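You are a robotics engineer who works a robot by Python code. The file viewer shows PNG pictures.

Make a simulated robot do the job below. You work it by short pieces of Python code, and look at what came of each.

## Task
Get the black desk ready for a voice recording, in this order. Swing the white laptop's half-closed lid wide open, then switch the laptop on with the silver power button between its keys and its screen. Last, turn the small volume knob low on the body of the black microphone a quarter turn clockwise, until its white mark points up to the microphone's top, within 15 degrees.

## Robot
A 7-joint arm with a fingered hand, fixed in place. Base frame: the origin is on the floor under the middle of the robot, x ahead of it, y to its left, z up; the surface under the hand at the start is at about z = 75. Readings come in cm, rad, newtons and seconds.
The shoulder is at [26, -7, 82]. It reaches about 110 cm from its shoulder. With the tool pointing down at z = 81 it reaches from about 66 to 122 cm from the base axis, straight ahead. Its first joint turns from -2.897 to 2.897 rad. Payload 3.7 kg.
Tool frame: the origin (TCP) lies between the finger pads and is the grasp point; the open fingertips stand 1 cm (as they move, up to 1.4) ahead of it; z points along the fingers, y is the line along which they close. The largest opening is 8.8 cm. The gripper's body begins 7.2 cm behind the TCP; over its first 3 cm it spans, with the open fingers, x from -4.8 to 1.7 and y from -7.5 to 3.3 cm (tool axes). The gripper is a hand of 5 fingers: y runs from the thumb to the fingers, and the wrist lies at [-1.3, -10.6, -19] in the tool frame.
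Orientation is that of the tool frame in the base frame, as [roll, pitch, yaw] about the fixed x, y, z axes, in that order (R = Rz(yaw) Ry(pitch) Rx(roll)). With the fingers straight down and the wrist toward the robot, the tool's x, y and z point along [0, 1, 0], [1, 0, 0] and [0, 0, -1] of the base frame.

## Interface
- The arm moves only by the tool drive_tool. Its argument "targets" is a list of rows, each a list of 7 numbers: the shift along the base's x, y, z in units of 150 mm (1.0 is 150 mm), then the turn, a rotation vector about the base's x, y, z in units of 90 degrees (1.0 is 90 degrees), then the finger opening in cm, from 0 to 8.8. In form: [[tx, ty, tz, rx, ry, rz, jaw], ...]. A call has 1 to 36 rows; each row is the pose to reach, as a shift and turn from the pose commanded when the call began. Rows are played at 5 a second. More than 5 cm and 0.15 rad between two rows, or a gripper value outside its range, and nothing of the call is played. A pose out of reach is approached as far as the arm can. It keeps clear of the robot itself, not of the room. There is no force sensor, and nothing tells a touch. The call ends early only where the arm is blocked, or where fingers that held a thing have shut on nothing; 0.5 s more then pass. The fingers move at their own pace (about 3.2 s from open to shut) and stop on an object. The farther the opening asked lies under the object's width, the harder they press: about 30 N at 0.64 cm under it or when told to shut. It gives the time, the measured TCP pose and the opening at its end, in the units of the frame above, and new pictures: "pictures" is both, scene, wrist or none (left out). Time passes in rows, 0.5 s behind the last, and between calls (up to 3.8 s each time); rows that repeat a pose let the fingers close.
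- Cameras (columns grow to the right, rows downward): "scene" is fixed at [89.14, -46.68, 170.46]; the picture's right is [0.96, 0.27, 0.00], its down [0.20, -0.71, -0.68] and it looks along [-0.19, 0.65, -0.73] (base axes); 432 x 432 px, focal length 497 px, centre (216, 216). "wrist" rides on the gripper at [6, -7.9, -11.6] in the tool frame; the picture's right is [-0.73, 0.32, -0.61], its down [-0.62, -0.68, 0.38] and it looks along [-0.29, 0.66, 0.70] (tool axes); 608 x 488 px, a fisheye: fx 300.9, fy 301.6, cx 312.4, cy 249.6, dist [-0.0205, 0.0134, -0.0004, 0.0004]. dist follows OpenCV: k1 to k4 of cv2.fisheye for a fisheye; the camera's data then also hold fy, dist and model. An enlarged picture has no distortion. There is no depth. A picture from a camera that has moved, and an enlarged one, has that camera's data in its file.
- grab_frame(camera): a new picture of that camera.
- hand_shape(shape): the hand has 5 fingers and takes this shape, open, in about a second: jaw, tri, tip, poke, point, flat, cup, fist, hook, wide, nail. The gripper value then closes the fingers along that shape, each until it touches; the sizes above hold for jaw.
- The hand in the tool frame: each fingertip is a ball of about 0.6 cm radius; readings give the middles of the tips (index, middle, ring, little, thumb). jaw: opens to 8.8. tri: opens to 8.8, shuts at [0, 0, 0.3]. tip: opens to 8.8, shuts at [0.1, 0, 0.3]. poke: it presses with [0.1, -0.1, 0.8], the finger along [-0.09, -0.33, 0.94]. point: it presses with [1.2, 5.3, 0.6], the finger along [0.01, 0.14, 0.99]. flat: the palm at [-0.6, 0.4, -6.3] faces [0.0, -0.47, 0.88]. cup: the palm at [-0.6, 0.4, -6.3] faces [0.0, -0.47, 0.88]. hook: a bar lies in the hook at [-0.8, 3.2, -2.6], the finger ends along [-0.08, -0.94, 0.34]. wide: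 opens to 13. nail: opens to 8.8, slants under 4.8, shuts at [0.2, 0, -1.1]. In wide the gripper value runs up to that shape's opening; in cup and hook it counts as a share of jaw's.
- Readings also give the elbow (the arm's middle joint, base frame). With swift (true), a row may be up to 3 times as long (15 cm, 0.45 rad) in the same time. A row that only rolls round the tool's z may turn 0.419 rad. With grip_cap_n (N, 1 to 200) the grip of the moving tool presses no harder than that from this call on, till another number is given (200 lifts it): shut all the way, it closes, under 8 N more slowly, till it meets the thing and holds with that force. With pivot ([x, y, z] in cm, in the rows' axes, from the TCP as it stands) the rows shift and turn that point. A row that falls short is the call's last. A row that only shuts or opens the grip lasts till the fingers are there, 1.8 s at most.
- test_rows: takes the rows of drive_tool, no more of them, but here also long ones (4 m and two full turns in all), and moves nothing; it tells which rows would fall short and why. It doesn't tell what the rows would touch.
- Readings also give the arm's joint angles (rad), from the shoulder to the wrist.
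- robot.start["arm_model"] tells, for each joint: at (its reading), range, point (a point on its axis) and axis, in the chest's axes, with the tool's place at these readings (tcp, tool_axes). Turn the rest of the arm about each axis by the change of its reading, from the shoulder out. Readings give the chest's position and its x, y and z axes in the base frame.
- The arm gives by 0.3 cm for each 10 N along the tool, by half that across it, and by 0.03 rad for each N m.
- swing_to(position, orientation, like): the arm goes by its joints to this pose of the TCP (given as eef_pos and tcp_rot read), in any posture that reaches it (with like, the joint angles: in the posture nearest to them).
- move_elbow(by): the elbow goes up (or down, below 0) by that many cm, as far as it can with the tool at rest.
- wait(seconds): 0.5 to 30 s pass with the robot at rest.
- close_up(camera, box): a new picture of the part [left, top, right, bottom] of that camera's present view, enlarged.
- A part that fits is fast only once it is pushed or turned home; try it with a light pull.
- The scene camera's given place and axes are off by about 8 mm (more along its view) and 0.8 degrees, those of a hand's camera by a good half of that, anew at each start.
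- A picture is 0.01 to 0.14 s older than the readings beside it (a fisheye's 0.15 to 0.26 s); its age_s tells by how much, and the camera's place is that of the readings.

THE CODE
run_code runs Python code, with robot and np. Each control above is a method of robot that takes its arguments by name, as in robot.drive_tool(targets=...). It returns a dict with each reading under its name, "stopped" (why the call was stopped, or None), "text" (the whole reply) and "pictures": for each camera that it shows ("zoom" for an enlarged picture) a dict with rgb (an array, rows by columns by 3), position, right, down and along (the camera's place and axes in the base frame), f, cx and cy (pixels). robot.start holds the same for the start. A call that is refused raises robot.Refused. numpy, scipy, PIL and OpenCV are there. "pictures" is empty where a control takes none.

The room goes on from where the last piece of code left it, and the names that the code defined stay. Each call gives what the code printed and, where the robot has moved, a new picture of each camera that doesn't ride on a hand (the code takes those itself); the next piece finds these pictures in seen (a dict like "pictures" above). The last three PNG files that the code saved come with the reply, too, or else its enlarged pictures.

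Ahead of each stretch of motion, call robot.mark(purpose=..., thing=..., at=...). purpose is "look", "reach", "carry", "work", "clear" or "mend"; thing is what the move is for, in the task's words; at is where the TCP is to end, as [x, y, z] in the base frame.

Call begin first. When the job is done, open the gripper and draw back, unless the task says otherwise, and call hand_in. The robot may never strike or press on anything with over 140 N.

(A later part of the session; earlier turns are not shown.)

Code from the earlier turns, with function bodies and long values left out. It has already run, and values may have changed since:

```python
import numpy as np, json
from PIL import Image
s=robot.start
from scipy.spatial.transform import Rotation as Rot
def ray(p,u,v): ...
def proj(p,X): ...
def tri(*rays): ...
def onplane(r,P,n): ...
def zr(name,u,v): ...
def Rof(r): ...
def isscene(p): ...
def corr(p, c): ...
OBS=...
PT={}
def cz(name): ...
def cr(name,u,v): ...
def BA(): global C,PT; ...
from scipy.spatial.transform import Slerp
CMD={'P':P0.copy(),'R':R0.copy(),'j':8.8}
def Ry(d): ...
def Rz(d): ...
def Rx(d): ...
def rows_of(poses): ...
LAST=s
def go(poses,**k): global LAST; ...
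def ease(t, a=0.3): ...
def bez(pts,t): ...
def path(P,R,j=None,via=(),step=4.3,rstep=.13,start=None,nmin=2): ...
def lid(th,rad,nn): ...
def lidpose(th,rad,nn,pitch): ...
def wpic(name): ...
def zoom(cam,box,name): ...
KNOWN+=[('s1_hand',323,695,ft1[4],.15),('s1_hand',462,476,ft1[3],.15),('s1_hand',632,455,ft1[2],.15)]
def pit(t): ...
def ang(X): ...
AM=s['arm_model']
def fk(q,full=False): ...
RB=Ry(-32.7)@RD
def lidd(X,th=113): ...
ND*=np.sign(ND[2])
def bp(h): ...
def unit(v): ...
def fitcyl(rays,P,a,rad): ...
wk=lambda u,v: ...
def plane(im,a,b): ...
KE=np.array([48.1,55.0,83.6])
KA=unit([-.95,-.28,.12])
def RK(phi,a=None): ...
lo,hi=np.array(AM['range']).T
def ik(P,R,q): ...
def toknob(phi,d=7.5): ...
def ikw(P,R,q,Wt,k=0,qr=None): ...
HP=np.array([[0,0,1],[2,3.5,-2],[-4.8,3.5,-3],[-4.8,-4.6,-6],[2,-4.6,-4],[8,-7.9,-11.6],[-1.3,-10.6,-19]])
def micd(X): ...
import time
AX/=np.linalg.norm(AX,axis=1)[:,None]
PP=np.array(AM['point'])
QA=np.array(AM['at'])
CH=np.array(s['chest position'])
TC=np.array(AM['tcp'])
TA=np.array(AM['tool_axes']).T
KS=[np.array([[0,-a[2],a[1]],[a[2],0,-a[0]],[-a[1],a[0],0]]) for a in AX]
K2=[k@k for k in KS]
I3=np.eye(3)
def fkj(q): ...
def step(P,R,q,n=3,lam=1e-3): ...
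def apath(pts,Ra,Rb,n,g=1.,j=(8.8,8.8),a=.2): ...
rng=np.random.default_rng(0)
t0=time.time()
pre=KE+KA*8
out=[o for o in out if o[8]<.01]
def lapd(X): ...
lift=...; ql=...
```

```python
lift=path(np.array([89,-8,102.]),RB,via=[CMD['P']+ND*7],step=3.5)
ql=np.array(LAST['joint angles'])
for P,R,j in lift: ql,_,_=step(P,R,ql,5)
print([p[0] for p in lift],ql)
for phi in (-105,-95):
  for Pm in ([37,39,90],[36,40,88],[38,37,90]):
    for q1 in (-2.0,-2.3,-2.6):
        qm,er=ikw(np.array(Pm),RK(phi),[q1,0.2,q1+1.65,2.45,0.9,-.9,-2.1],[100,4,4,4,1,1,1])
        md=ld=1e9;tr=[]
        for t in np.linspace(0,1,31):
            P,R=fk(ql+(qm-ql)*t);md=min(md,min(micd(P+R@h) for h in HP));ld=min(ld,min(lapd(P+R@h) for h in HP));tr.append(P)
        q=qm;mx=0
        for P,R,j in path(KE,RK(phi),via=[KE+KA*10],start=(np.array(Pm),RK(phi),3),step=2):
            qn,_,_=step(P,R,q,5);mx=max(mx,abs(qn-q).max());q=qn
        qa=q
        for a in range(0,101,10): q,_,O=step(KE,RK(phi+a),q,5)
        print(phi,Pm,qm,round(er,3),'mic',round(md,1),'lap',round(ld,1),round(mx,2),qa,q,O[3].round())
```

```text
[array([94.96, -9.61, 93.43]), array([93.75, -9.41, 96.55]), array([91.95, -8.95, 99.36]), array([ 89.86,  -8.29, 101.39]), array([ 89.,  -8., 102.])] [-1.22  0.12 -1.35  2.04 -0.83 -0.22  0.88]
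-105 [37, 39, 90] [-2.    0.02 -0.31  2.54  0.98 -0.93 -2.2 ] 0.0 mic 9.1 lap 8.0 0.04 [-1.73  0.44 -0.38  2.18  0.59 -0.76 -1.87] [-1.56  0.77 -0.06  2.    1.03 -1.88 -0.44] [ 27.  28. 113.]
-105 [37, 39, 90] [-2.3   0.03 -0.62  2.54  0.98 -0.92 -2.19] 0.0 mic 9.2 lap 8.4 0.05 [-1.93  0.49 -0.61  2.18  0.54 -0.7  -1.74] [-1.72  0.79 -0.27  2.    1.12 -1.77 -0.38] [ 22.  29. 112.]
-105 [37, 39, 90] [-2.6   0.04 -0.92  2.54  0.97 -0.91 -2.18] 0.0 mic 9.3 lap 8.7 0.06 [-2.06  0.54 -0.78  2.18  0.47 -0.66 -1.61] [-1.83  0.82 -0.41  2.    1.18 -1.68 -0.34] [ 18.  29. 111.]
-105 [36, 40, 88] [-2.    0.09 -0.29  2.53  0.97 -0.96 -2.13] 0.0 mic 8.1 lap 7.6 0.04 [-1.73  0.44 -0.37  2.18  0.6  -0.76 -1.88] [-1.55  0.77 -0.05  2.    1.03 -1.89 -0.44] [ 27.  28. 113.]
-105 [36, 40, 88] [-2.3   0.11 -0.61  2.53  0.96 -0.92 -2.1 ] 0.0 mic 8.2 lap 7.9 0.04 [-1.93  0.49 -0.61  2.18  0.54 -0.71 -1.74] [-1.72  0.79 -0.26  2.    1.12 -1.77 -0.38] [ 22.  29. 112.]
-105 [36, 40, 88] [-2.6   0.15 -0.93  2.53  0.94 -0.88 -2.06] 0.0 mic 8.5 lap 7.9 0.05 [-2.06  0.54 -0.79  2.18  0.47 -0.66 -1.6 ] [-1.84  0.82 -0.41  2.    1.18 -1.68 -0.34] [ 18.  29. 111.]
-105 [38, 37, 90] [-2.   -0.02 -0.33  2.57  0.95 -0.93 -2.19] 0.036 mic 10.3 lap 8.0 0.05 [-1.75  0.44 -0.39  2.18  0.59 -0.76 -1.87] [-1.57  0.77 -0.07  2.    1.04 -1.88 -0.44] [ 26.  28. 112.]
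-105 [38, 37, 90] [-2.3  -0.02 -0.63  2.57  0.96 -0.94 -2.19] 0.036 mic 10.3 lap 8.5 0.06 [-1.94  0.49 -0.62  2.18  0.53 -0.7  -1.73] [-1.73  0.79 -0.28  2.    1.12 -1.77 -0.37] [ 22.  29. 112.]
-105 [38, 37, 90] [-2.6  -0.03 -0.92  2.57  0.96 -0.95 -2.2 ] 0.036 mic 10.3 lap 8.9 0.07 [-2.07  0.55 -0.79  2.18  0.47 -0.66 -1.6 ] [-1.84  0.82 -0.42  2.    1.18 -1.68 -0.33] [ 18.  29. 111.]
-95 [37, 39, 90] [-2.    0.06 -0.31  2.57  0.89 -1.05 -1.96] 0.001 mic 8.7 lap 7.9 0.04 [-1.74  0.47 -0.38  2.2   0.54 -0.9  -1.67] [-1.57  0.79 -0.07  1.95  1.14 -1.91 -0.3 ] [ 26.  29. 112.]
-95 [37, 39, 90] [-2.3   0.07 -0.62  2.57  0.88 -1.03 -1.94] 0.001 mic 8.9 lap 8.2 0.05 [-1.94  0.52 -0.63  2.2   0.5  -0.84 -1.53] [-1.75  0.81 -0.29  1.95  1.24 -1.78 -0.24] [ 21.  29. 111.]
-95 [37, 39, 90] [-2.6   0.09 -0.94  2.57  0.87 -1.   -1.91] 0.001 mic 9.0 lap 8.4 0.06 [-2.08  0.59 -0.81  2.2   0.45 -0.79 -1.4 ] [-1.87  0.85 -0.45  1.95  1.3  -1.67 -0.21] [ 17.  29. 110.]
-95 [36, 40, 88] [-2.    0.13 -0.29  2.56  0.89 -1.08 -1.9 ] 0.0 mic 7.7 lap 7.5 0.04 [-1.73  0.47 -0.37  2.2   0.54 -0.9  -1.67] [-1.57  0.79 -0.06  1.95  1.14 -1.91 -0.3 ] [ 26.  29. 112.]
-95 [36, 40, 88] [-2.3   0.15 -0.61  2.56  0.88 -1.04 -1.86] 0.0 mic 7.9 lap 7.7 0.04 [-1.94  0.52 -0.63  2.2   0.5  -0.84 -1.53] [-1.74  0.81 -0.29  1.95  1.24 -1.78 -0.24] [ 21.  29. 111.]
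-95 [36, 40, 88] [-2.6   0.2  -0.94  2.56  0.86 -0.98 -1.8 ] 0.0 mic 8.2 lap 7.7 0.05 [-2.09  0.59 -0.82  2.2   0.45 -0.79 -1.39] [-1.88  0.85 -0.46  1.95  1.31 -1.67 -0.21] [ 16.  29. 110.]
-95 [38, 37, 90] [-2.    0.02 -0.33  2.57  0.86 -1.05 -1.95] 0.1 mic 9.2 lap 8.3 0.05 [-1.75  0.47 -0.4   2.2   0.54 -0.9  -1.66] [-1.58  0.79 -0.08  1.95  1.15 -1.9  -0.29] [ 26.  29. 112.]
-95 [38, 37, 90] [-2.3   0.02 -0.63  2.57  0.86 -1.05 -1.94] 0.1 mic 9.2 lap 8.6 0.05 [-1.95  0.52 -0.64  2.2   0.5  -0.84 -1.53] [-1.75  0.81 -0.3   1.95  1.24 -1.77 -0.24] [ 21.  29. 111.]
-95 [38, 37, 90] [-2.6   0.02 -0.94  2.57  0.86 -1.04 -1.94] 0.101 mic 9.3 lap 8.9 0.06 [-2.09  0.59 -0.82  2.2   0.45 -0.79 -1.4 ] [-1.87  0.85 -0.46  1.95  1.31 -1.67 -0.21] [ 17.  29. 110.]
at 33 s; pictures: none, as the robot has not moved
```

```python
PHI=-110;Pm=np.array([37,40,92.])
qm,er=ikw(Pm,RK(PHI),[-2.55,0.1,-.9,2.45,0.9,-.9,-2.2],[100,4,4,4,1,1,1]);print(qm,er)
robot.mark(purpose='clear',thing='the silver power button',at=[89,-8,102])
r=go(lift,pictures='scene')
lit=(r['pictures']['scene']['rgb'][245:355,362:380].min(2)>200).sum();print('lit px',lit)
ql=np.array(r['joint angles']);md=ld=1e9
for t in np.linspace(0,1,41):
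    P,R=fk(ql+(qm-ql)*t);md=min(md,min(micd(P+R@h) for h in HP));ld=min(ld,min(lapd(P+R@h) for h in HP))
print(md,ld)
if lit>100 and md>7 and ld>5:
    robot.mark(purpose='reach',thing="the microphone's volume knob",at=[float(v) for v in Pm])
    r=robot.swing_to(position=[float(v) for v in Pm],orientation=[float(v) for v in Rot.from_matrix(RK(PHI)).as_euler('xyz')],like=[float(v) for v in qm]);print(r['text'])
    CMD['P'],CMD['R']=Pm.copy(),RK(PHI);LAST=r
    if r['stopped'] is None:
        r=robot.hand_shape(shape='tri');print(r['text']);LAST=r
    wpic('W9')
```

```text
[-2.55 -0.02 -0.86  2.47  1.09 -0.86 -2.41] 2.3752942259528107e-07
t: 34.7
eef_pos: [88.84, -8.11, 102.04]
tcp_rot: [2.569, -0.001, 1.568]
width: 0.0
shape: poke
fingertips: [[0.31, -0.23, 0.15], [-0.87, -0.31, -3.92], [-2.08, -0.59, -4.59], [-3.09, -0.71, -5.11], [0.52, -0.26, -3.36]]
joint angles: [-1.253, 0.11, -1.382, 2.046, -0.792, -0.22, 0.84]
elbow: [31.78, -2.8, 128.35]
joints allow a turn about the tool's z of: [3.665, -5.934]
chest position: [26.11, 0.01, 81.82]
chest axes: [[1.0, 0.0, -0.001], [0.0, 1.0, 0.0003], [0.001, -0.0003, 1.0]]
err [-0.16 -0.11  0.04] [ 0.06 -0.11 -0.16]
lit px 448
8.898423166203555 9.493270016899412
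t: 39.3
eef_pos: [36.9, 40.08, 92.01]
tcp_rot: [-1.915, 1.198, -1.611]
width: 0.0
shape: poke
fingertips: [[0.32, -0.29, 0.26], [-0.87, -0.31, -3.92], [-2.08, -0.59, -4.59], [-3.09, -0.71, -5.11], [0.52, -0.26, -3.36]]
joint angles: [-2.323, -0.01, -0.628, 2.47, 1.1, -0.85, -2.414]
elbow: [25.81, -3.29, 128.8]
chest position: [26.09, 0.04, 81.83]
chest axes: [[1.0, 0.0, -0.0007], [0.0, 1.0, -0.0002], [0.0007, 0.0002, 1.0]]
t: 40.2
eef_pos: [36.9, 40.08, 92.01]
tcp_rot: [-1.915, 1.198, -1.611]
width: 7.97
shape: tri
fingertips: [[0.74, 4.81, 0.29], [-0.83, 4.47, 0.27], [-2.08, -0.59, -4.59], [-3.09, -0.71, -5.11], [-0.05, -4.74, 0.19]]
joint angles: [-2.323, -0.01, -0.628, 2.47, 1.1, -0.85, -2.414]
elbow: [25.81, -3.29, 128.8]
chest position: [26.09, 0.04, 81.83]
chest axes: [[1.0, 0.0, -0.0007], [0.0, 1.0, -0.0002], [0.0007, 0.0002, 1.0]]
at 41 s; pictures: scene, W9.png
```

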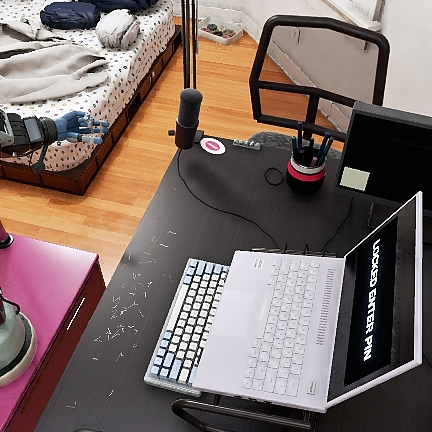

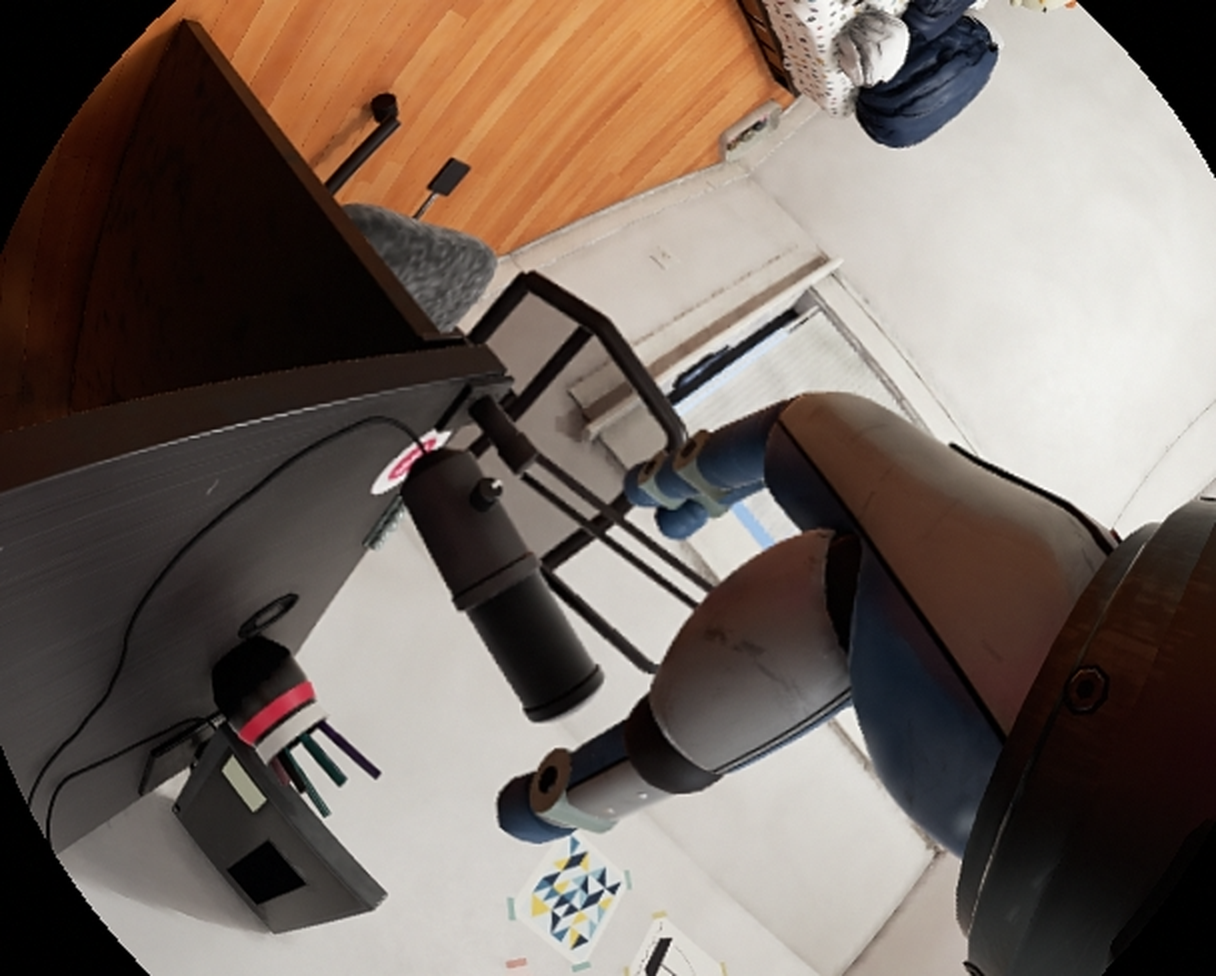

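```python
def gam(name,g=.55):
    a=np.array(Image.open(name+'.png'));Image.fromarray((255*(a/255.)**g).astype('uint8')).save(name+'.png')
zoom('wrist',[175,210,335,370],'w9_mic');gam('w9_mic')
zoom('wrist',[215,218,275,278],'w9_knob');gam('w9_knob')
zoom('scene',[50,90,130,170],'s9_hand')
R9=Rof(r);ft9=[np.array(r['eef_pos'])+R9@np.array(t) for t in r['fingertips']]
for X in ft9: print(X,proj(cz('s9_hand'),X)*2)
print(proj(cz('w9_knob'),KE)*2)
```

```text
[35.71 44.17 89.64] [611.73 448.92]
[35.82 44.43 91.22] [609.71 388.73]
[32.73 39.04 94.71] [356.92 382.87]
[32.29 39.16 95.76] [331.66 338.27]
[38.51 35.93 93.66] [545.66 550.81]
[674.39 556.45]
at 41 s; pictures: w9_mic.png, w9_knob.png, s9_hand.png
```

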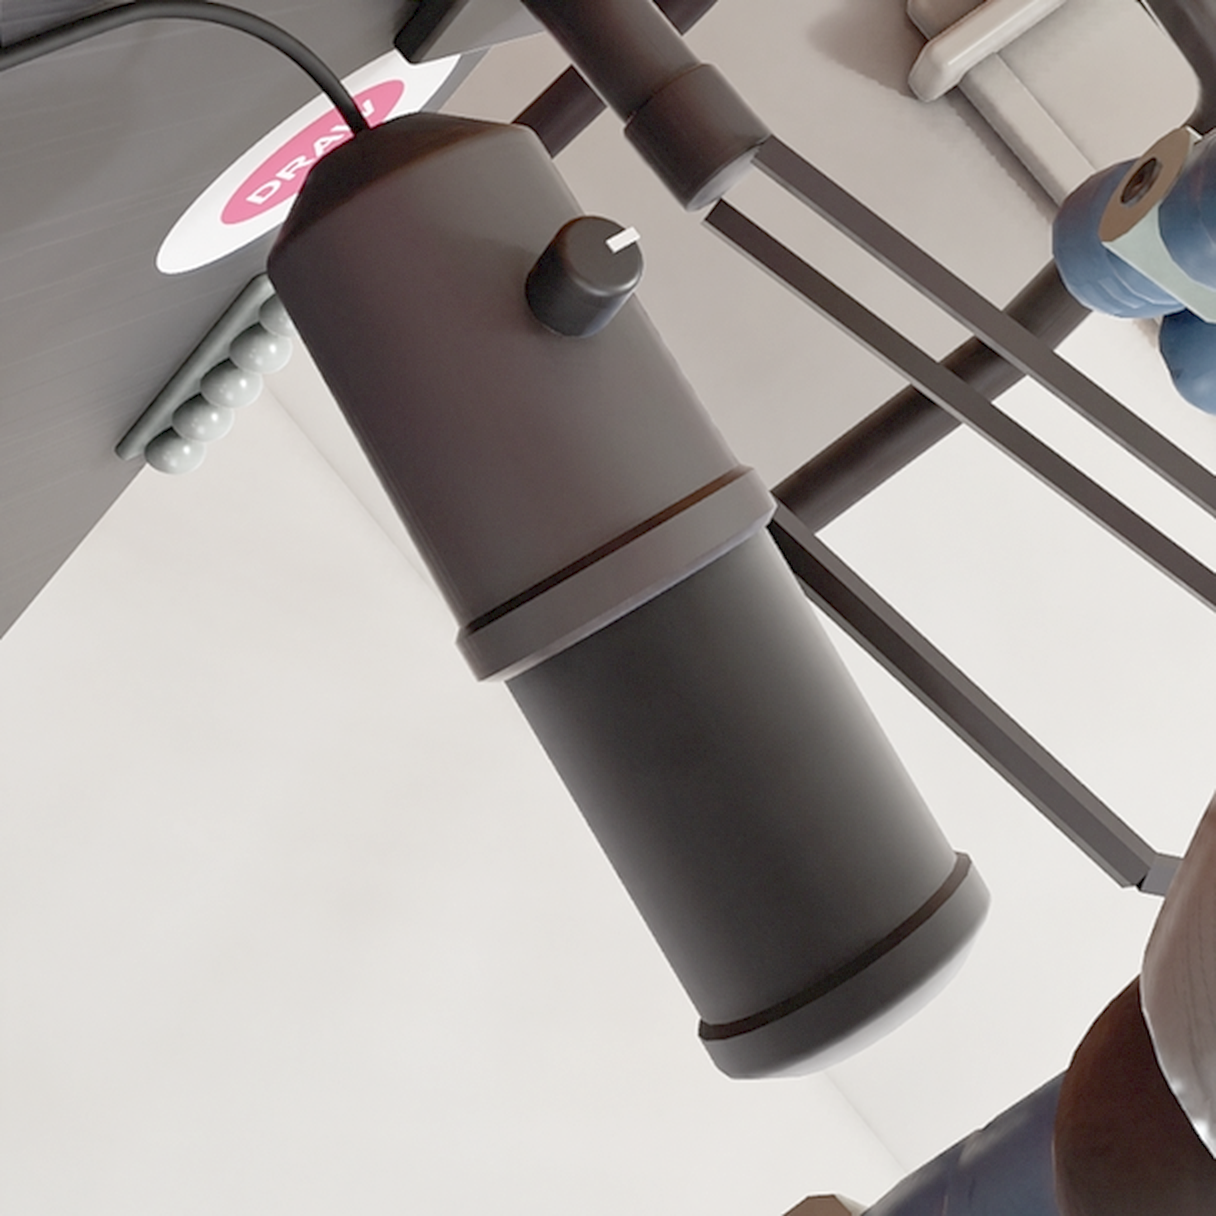

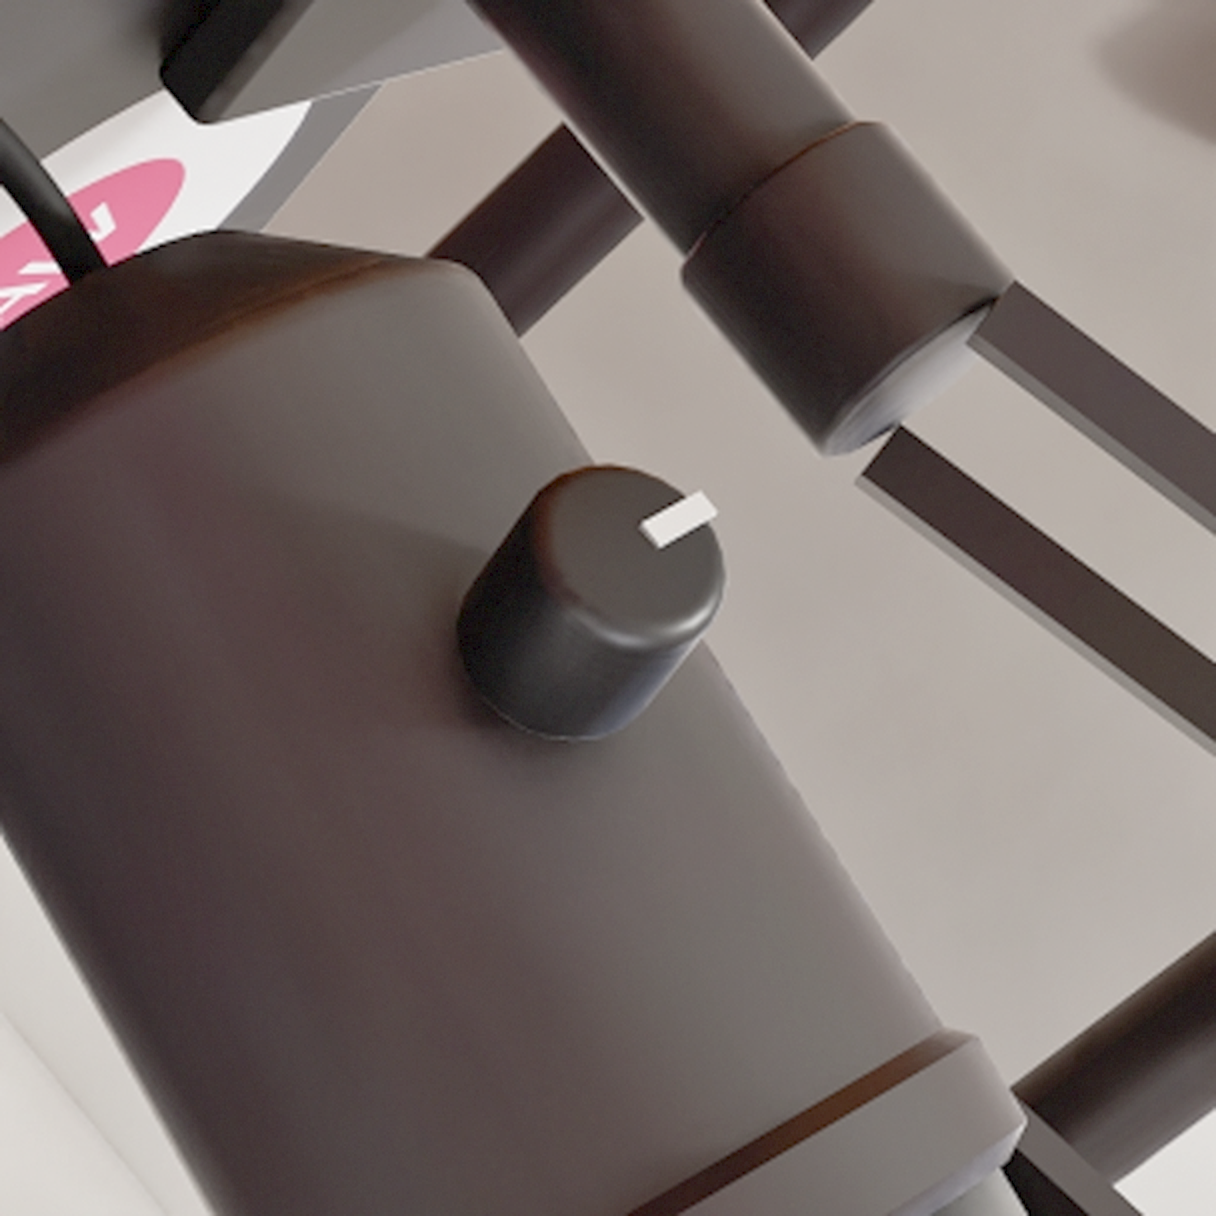

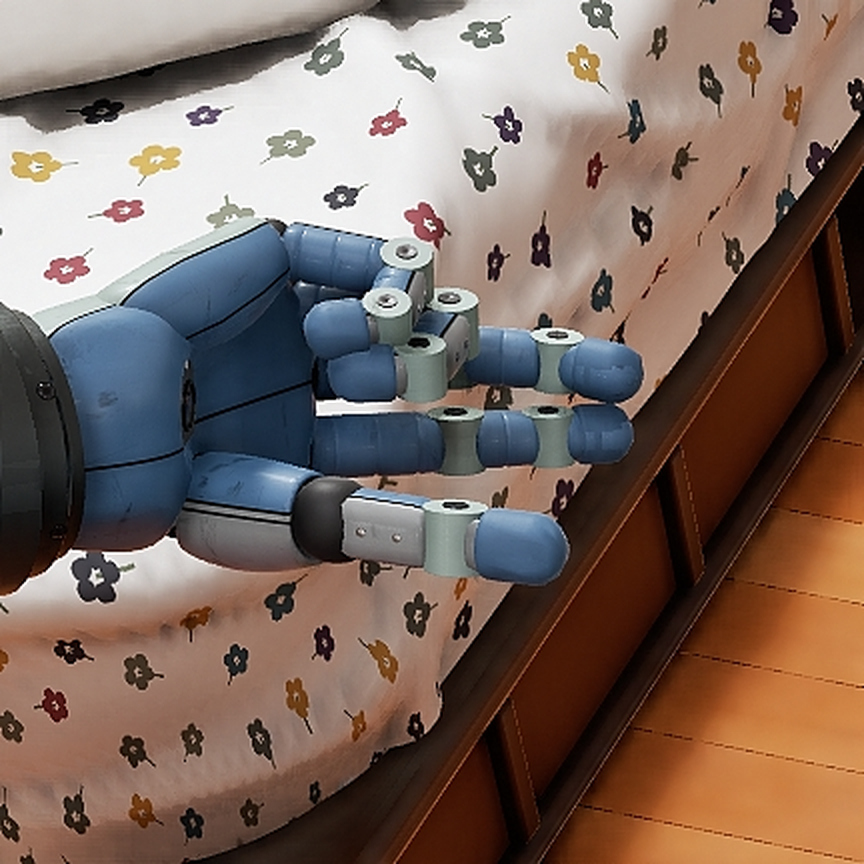

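```python
KNOWN+=[('s9_hand',606,434,ft9[0],.12),('s9_hand',614,370,ft9[1],.12),('s9_hand',356,374,ft9[2],.12),('s9_hand',331,329,ft9[3],.12),('s9_hand',538,548,ft9[4],.12)]
OBS['ke']=[('wz_mic',400+410/4,740+545/4),('sz_knob',203,408),('w9_knob',631,553)]
OBS['c2'].append(('w9_mic',119,456))
OBS['pur'].append(('W9',377,774));OBS['grn2'].append(('W9',341,781))
BA()
print(PT['ke'],tri(*[cr(*o) for o in OBS['ke']]))
KO=[('wz_mic',400+u/4,740+v/4) for u,v in[(255,490),(435,310),(585,578),(745,410)]]+[('sz_knob',*p) for p in[(215,352),(318,351),(215,464),(320,464)]]+[('w9_knob',*p) for p in[(535,497),(470,592),(712,622),(640,714)]]
MO=[('sz_mic',*p) for p in[(272,230),(250,385),(497,260),(470,440)]]+[('wz_mic',*p) for p in[(441,565),(459,660),(789,565),(784,660)]]+[('w9_mic',*p) for p in[(507,683),(700,1018),(800,588),(955,852)]]
kp,ka,krad,e=fitcyl([cr(*o) for o in KO],PT['ke'],KA,.8);print(kp,ka,krad,e)
mp,MA,mrad,e=fitcyl([cr(*o) for o in MO],np.array([54.68,56.21,95.75]),[.19,0,.98],2.8);print(mp,MA,mrad,e)
d=PT['ke']-mp;rad=d-MA*(d@MA);print(np.linalg.norm(rad),unit(rad),ka@MA)
kb=tri(cr('w9_knob',556,647),cr('sz_knob',326,408),cr('wz_mic',400+590/4,740+362/4));print(kb,unit(tri(*[cr(*o) for o in OBS['ke']])[0]-kb[0]))
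```

```text
kP wz_kb 0.12
kP sz_lap 0.17
pur sz_pen 0.13
grn2 sz_pen 0.13
c2 sz_clip 0.18
known sz_hand 0.23
known sz_hand 0.28
known sz_hand 0.08
known wz1 0.1
known wz1 0.33
known wz1 0.31
known W0 0.45
known s1_hand 0.19
known s1_hand 0.3
known s1_hand 0.02
known s9_hand 0.15
known s9_hand 0.25
known s9_hand 0.01
known s9_hand 0.02
known s9_hand 0.2
cost 42.089499108588456 scene [0.44 0.06 2.07] [-0.79  0.3   0.18] wrist [ 0.33 -0.34 -0.1 ] [ 0.32 -0.18  0.32] desk 75.03836727342622
[48.14 54.77 83.58] (array([48.14, 54.78, 83.56]), [0.053010193614283545, 0.05067911509878731, 0.036087139409582907])
[48.12 54.81 83.52] [-0.97 -0.26 -0.01] 0.7771391722514006 [ 0.01  0.02 -0.02 -0.03 -0.06 -0.05  0.04  0.04 -0.01 -0.02  0.05  0.04]
[54.9  55.73 95.71] [ 0.17 -0.05  0.98] 2.7226727861062563 [-0.04  0.03 -0.04  0.04  0.05  0.08 -0.06  0.01  0.04  0.03 -0.08 -0.03]
4.868399461570913 [-0.93 -0.34  0.14] -0.1658987262633582
(array([49.64, 55.26, 83.48]), [0.05692853914270707, 0.14192371205445573, 0.1577401398258252]) [-0.95 -0.31  0.05]
at 41 s; pictures: none, as the robot has not moved
```

```python
KE=np.array([48.13,54.8,83.54]);KA=unit([-.963,-.27,.01])
pre=KE+KA*3.2
ps=path(pre,RK(PHI),j=3.6,via=[KE+KA*10],step=2.6)
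print(len(ps),[round(micd(P+R@np.array([0,j/2+1.2,1.2])),1) for P,R,j in ps])
tt=ps+[(KE-KA*.4,RK(PHI+a),3.6) for a in range(0,106,15)]
t=robot.test_rows(targets=rows_of(tt));print(t['text'])
if 'every row' in t['text']:
    robot.mark(purpose='reach',thing="the microphone's volume knob",at=[float(v) for v in pre])
    r=go(ps)
    wpic('W10')
    zoom('wrist',[225,250,355,380],'w10_knob');gam('w10_knob')
    zoom('scene',[135,105,195,165],'s10')
    Rr=Rof(r);ft10=[np.array(r['eef_pos'])+Rr@np.array(t) for t in r['fingertips']]
    for X in ft10: print(X,proj(cz('s10'),X)*2,proj(cz('w10_knob'),X)*2)
    print(proj(cz('w10_knob'),KE)*2,proj(cz('s10'),KE)*2)
```

```text
13 [np.float64(17.1), np.float64(16.4), np.float64(15.3), np.float64(13.9), np.float64(12.4), np.float64(11.0), np.float64(9.6), np.float64(8.3), np.float64(7.0), np.float64(5.7), np.float64(4.8), np.float64(4.3), np.float64(4.1)]
every row is in reach
fingertips at the last pose, as now bent (base frame): [[48.5, 56.1, 88.4], [49.0, 54.7, 88.6], [44.7, 51.6, 83.2], [44.5, 50.5, 83.2], [48.7, 54.5, 78.6]]
t: 43.7
eef_pos: [45.14, 53.8, 83.67]
tcp_rot: [-1.611, 1.219, -1.336]
width: 3.34
shape: tri
fingertips: [[0.66, 2.32, 0.31], [-0.67, 2.25, 0.28], [-2.16, -0.6, -4.67], [-3.18, -0.68, -5.26], [0.01, -2.4, 0.36]]
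joint angles: [-1.977, 0.485, -0.571, 2.21, 0.696, -0.789, -1.963]
elbow: [18.31, 16.85, 121.82]
joints allow a turn about the tool's z of: [0.524, 0.0]
chest position: [26.08, 0.08, 81.83]
chest axes: [[1.0, 0.0, -0.0007], [0.0, 1.0, -0.0007], [0.0007, 0.0007, 1.0]]
err [ 0.09 -0.14  0.1 ] [-0.2   0.17 -0.05]
[44.89 55.76 82.25] [340.89 391.2 ] [785.14 223.67]
[44.78 56.13 83.52] [336.19 325.34] [931.32 349.6 ]
[40.62 52.73 85.97] [ 52.64 292.49] [1642.78  692.03]
[39.99 52.84 86.96] [ 17.03 240.22] [1886.25  801.33]
[46.11 51.73 84.48] [318.14 438.4 ] [575.66 945.43]
[501.84 647.55] [479.29 396.67]
at 44 s; pictures: scene, W10.png, w10_knob.png, s10.png
```

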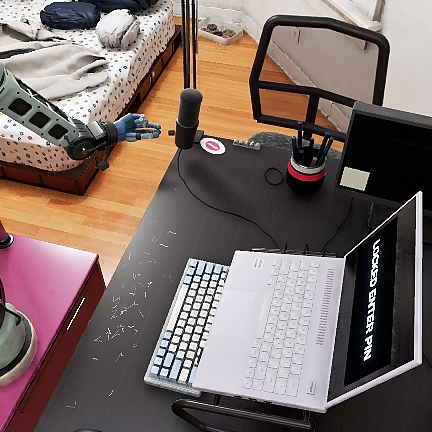

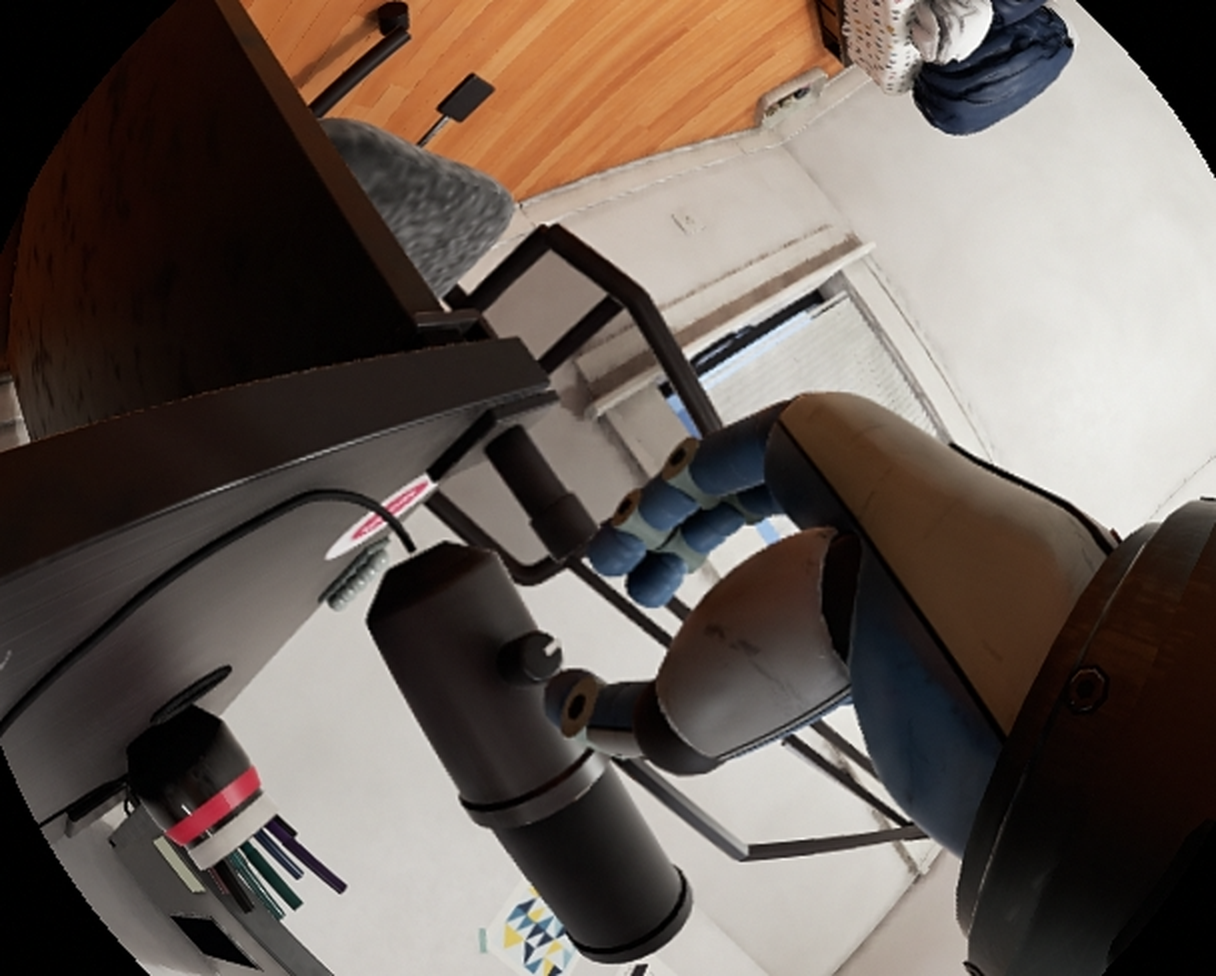

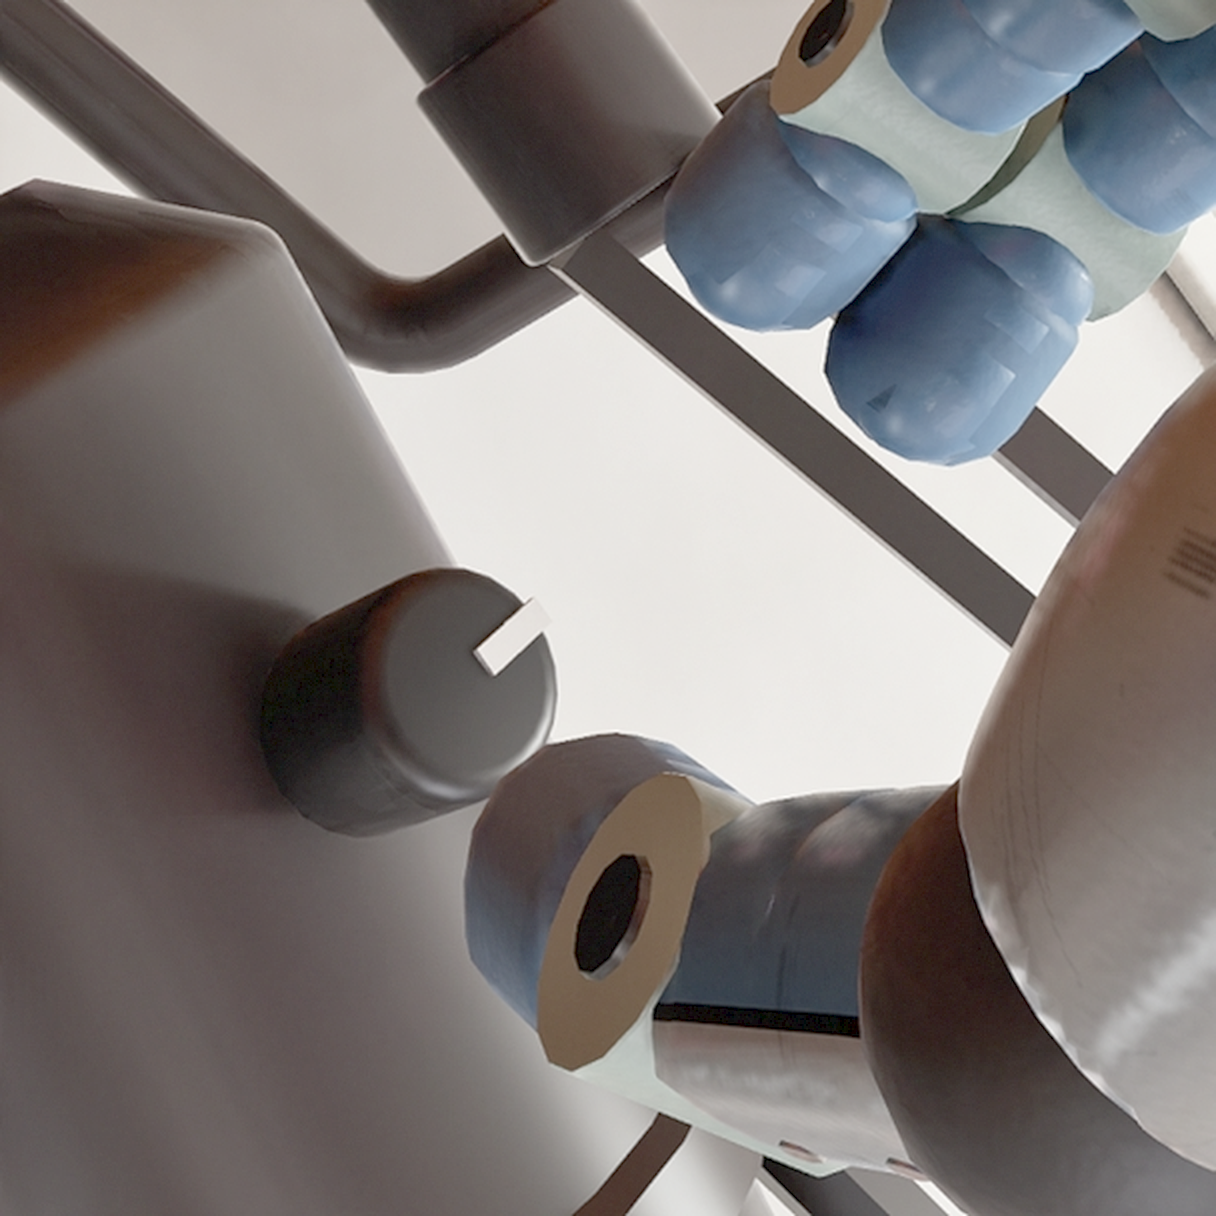

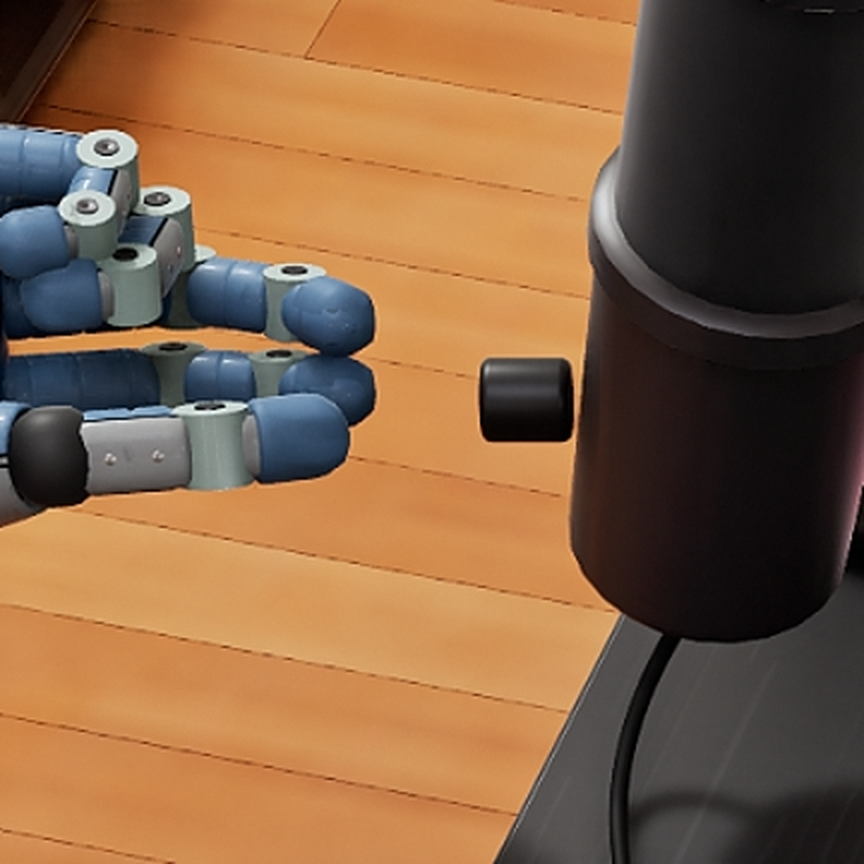

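```python
k10,e=tri(cr('w10_knob',468,683),cr('s10',479,400));print(k10,e)
P10=np.array(r['eef_pos'])
for X,a,b in [(ft10[0],(775,225),(340,392)),(ft10[1],(937,358),(338,318)),(ft10[4],(595,880),(312,437))]:
    Y,e=tri(cr('w10_knob',*a),cr('s10',*b));print(Rr.T@(Y-X),np.round(e,2))
print('knob in tool',Rr.T@(k10-P10),'KE in tool',Rr.T@(KE-P10))
KO2=KO+[('w10_knob',*p) for p in[(400,577),(310,625),(485,800),(385,832)]]
print(fitcyl([cr(*o) for o in KO2[4:8]+KO2[12:]],k10,KA,.8))
print(fitcyl([cr(*o) for o in KO2[0:4]+KO2[12:]],k10,KA,.8))
print(fitcyl([cr(*o) for o in KO2[4:12]],k10,KA,.8))
def markang(im,a,b,k=None):
    k=KE if k is None else k
    A=onplane(cr(im,*a),k,KA);Bb=onplane(cr(im,*b),k,KA);d=Bb-A
    up=unit(MA-KA*(MA@KA));rt=np.cross(-KA,up)
    return np.degrees(np.arctan2(d@rt,d@up))
print('mark',markang('w10_knob',(484,662),(541,611)),markang('w9_knob',(650,535),(710,501)), 'mic lean',np.degrees(np.arctan2(MA@np.cross(-KA,[0,0,1]),MA[2])))
```

```text
[48.25 54.54 83.62] [0.0682702365147926, 0.0682702365147887]
[ 0.03 -0.04  0.  ] [0.03 0.03]
[-0.12  0.03  0.05] [0.03 0.03]
[ 0.09  0.31 -0.14] [0.02 0.02]
knob in tool [ 0.05 -0.12  3.2 ] KE in tool [0.03 0.18 3.15]
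(array([48.22, 54.67, 83.59]), array([-0.96, -0.28,  0.  ]), np.float64(0.7852884315019274), array([-0.02, -0.01, -0.02, -0.01,  0.03,  0.01,  0.03,  0.01]))
(array([48.18, 54.8 , 83.63]), array([-0.96, -0.27,  0.01]), np.float64(0.7912282097248932), array([-0.02, -0.02, -0.02, -0.02,  0.03,  0.01,  0.03,  0.01]))
(array([48.23, 54.62, 83.63]), array([-0.96, -0.27, -0.01]), np.float64(0.7755700070052186), array([-0.01, -0.  , -0.01, -0.01,  0.01,  0.01,  0.01,  0.01]))
mark -94.46669929813056 -95.49758500410672 mic lean 5.656634434148341
at 44 s; pictures: none, as the robot has not moved
```

```python
KC=np.array([48.2,54.6,83.57]);G=KC-KA*.5
ps=path(G,RK(PHI),j=2.7,step=1.3)+[(G,RK(PHI),0.0)]
robot.mark(purpose='reach',thing="the microphone's volume knob",at=[float(v) for v in G])
r=go(ps,grip_cap_n=15)
wpic('W11')
zoom('wrist',[245,255,365,375],'w11_knob');gam('w11_knob')
zoom('scene',[135,105,195,165],'s11')
```

```text
t: 46.6
eef_pos: [48.61, 54.89, 83.55]
tcp_rot: [-1.611, 1.219, -1.335]
width: 1.0
shape: tri
fingertips: [[0.83, 1.08, 0.27], [-0.7, 1.09, 0.3], [-2.16, -0.63, -5.06], [-3.04, -0.6, -5.58], [0.12, -1.01, 0.28]]
joint angles: [-1.899, 0.503, -0.569, 2.176, 0.602, -0.766, -1.913]
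elbow: [19.64, 18.04, 121.27]
joints allow a turn about the tool's z of: [5.585, -0.175]
chest position: [26.09, 0.09, 81.83]
chest axes: [[1.0, 0.0, -0.0007], [0.0, 1.0, -0.0007], [0.0007, 0.0007, 1.0]]
err [-0.07  0.16 -0.02] [-0.2   0.17  0.01]
at 47 s; pictures: scene, W11.png, w11_knob.png, s11.png
```

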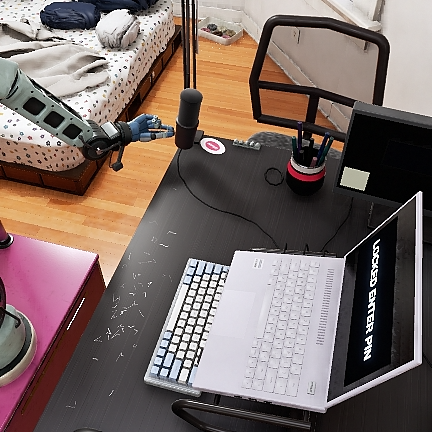

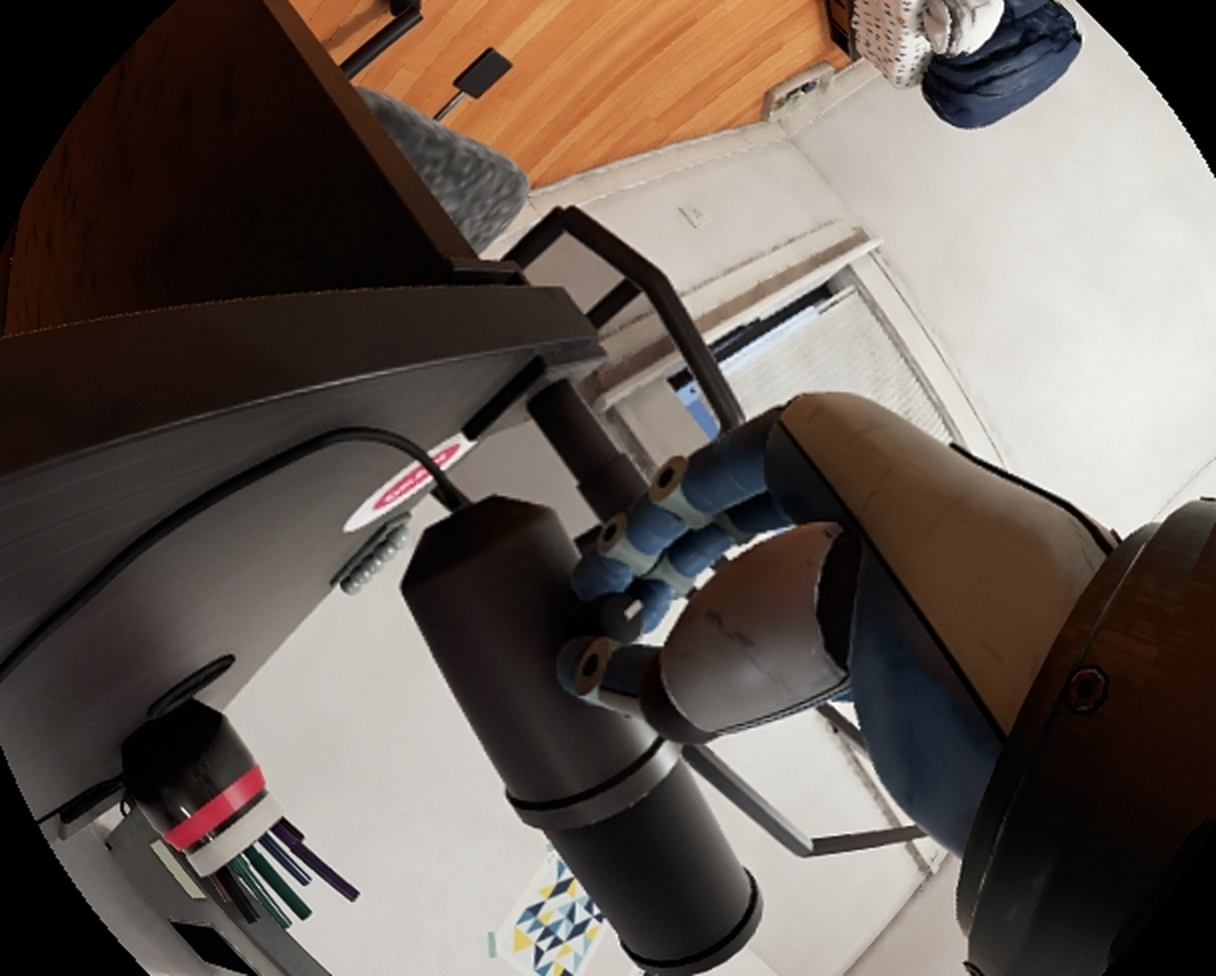

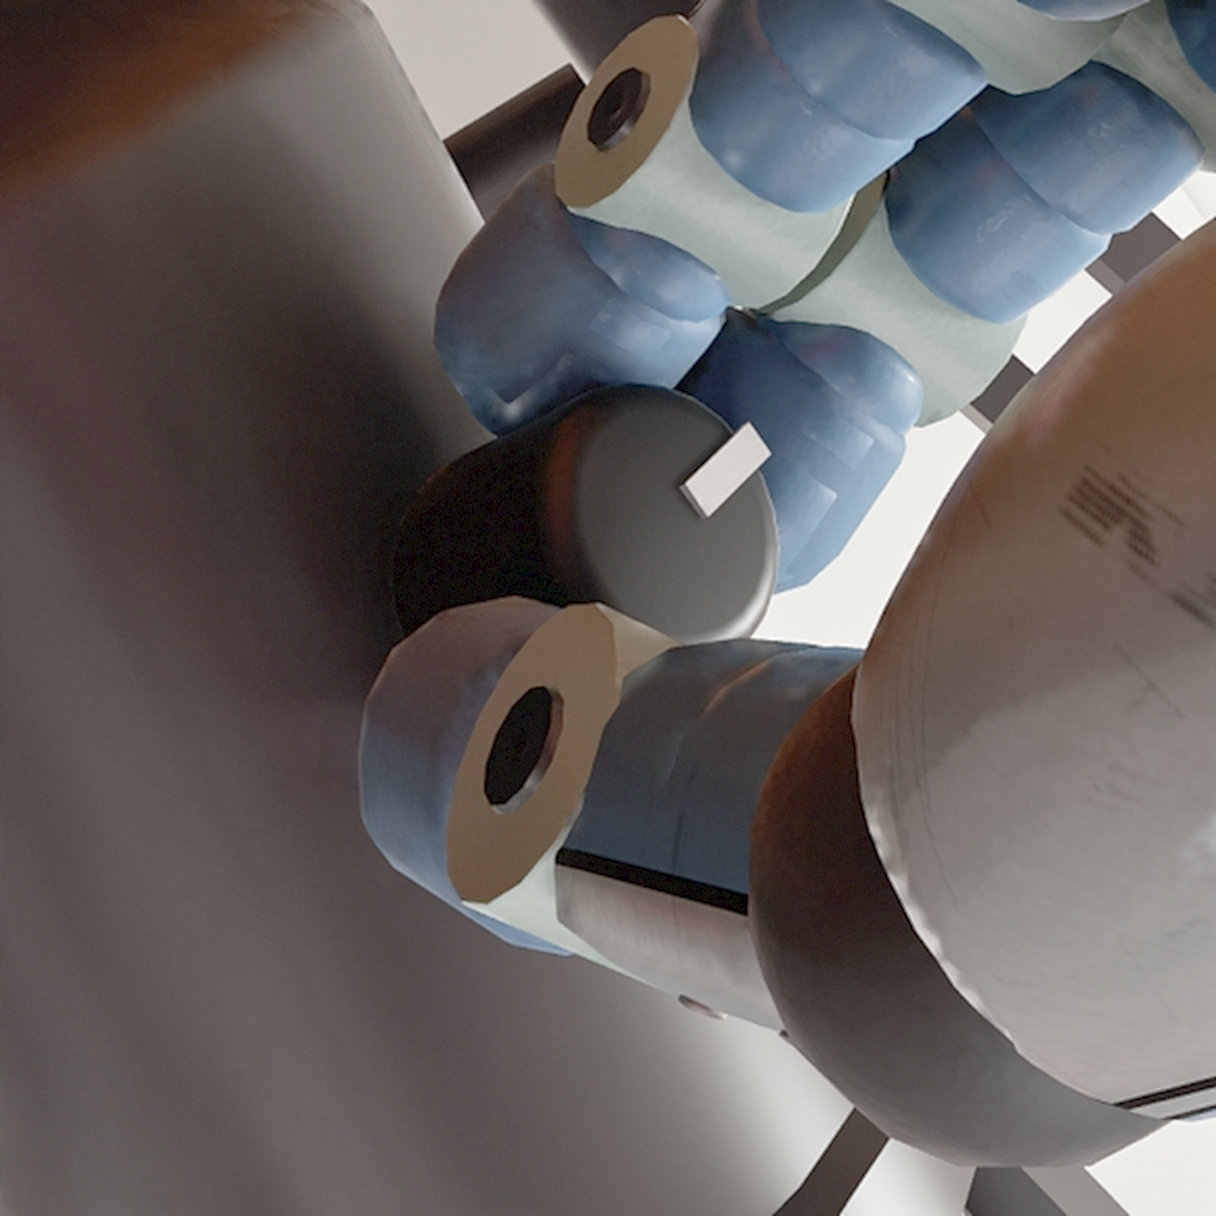

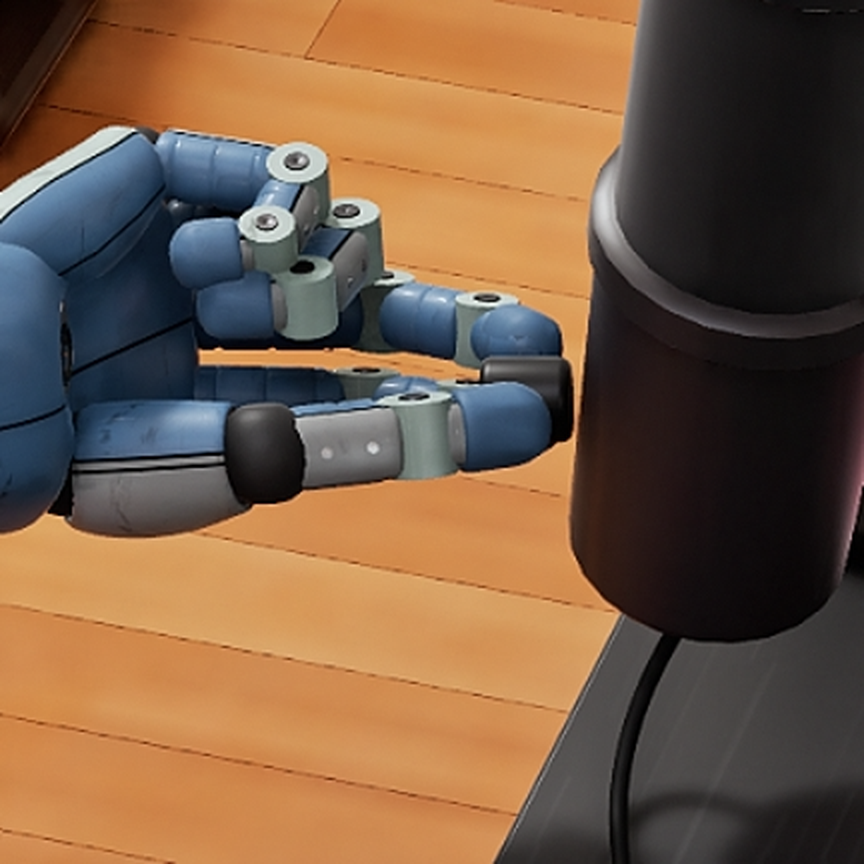

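```python
print('mark',markang('w11_knob',(695,500),(761,438)))
off=np.array([.06,.12,0]);piv=G+RK(PHI)@off
n=15;aa=91*ease(np.arange(1,n+1)/n,.25)
ps=[(piv-RK(PHI+a)@off,RK(PHI+a),0.0) for a in aa]
t=robot.test_rows(targets=rows_of(ps));print(t['text'])
if 'every row' in t['text']:
    robot.mark(purpose='work',thing="the microphone's volume knob",at=[float(v) for v in ps[-1][0]])
    r=go(ps)
    wpic('W12')
    zoom('wrist',[245,255,365,375],'w12_knob');gam('w12_knob')
    zoom('scene',[135,105,195,165],'s12')
```

```text
mark -93.70944026326421
every row is in reach
fingertips at the last pose, as now bent (base frame): [[48.7, 55.9, 84.1], [49.1, 54.5, 84.6], [44.4, 51.3, 83.5], [44.1, 50.3, 83.8], [48.9, 54.6, 82.4]]
t: 49.9
eef_pos: [48.62, 54.88, 83.26]
tcp_rot: [1.582, 0.336, 1.849]
width: 0.84
shape: tri
fingertips: [[0.63, 1.06, 0.35], [-0.83, 0.99, 0.28], [-2.13, -0.42, -5.48], [-3.16, -0.33, -5.93], [0.12, -1.01, 0.28]]
joint angles: [-1.728, 0.813, -0.323, 2.049, 0.969, -1.805, -0.539]
elbow: [21.51, 29.54, 111.06]
joints allow a turn about the tool's z of: [4.014, -1.396]
chest position: [25.99, 0.12, 81.93]
chest axes: [[1.0, 0.0, -0.0007], [0.0, 1.0, -0.001], [0.0007, 0.001, 1.0]]
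err [-0.06  0.15 -0.11] [-0.25 -0.04  0.07]
at 50 s; pictures: scene, W12.png, w12_knob.png, s12.png
```

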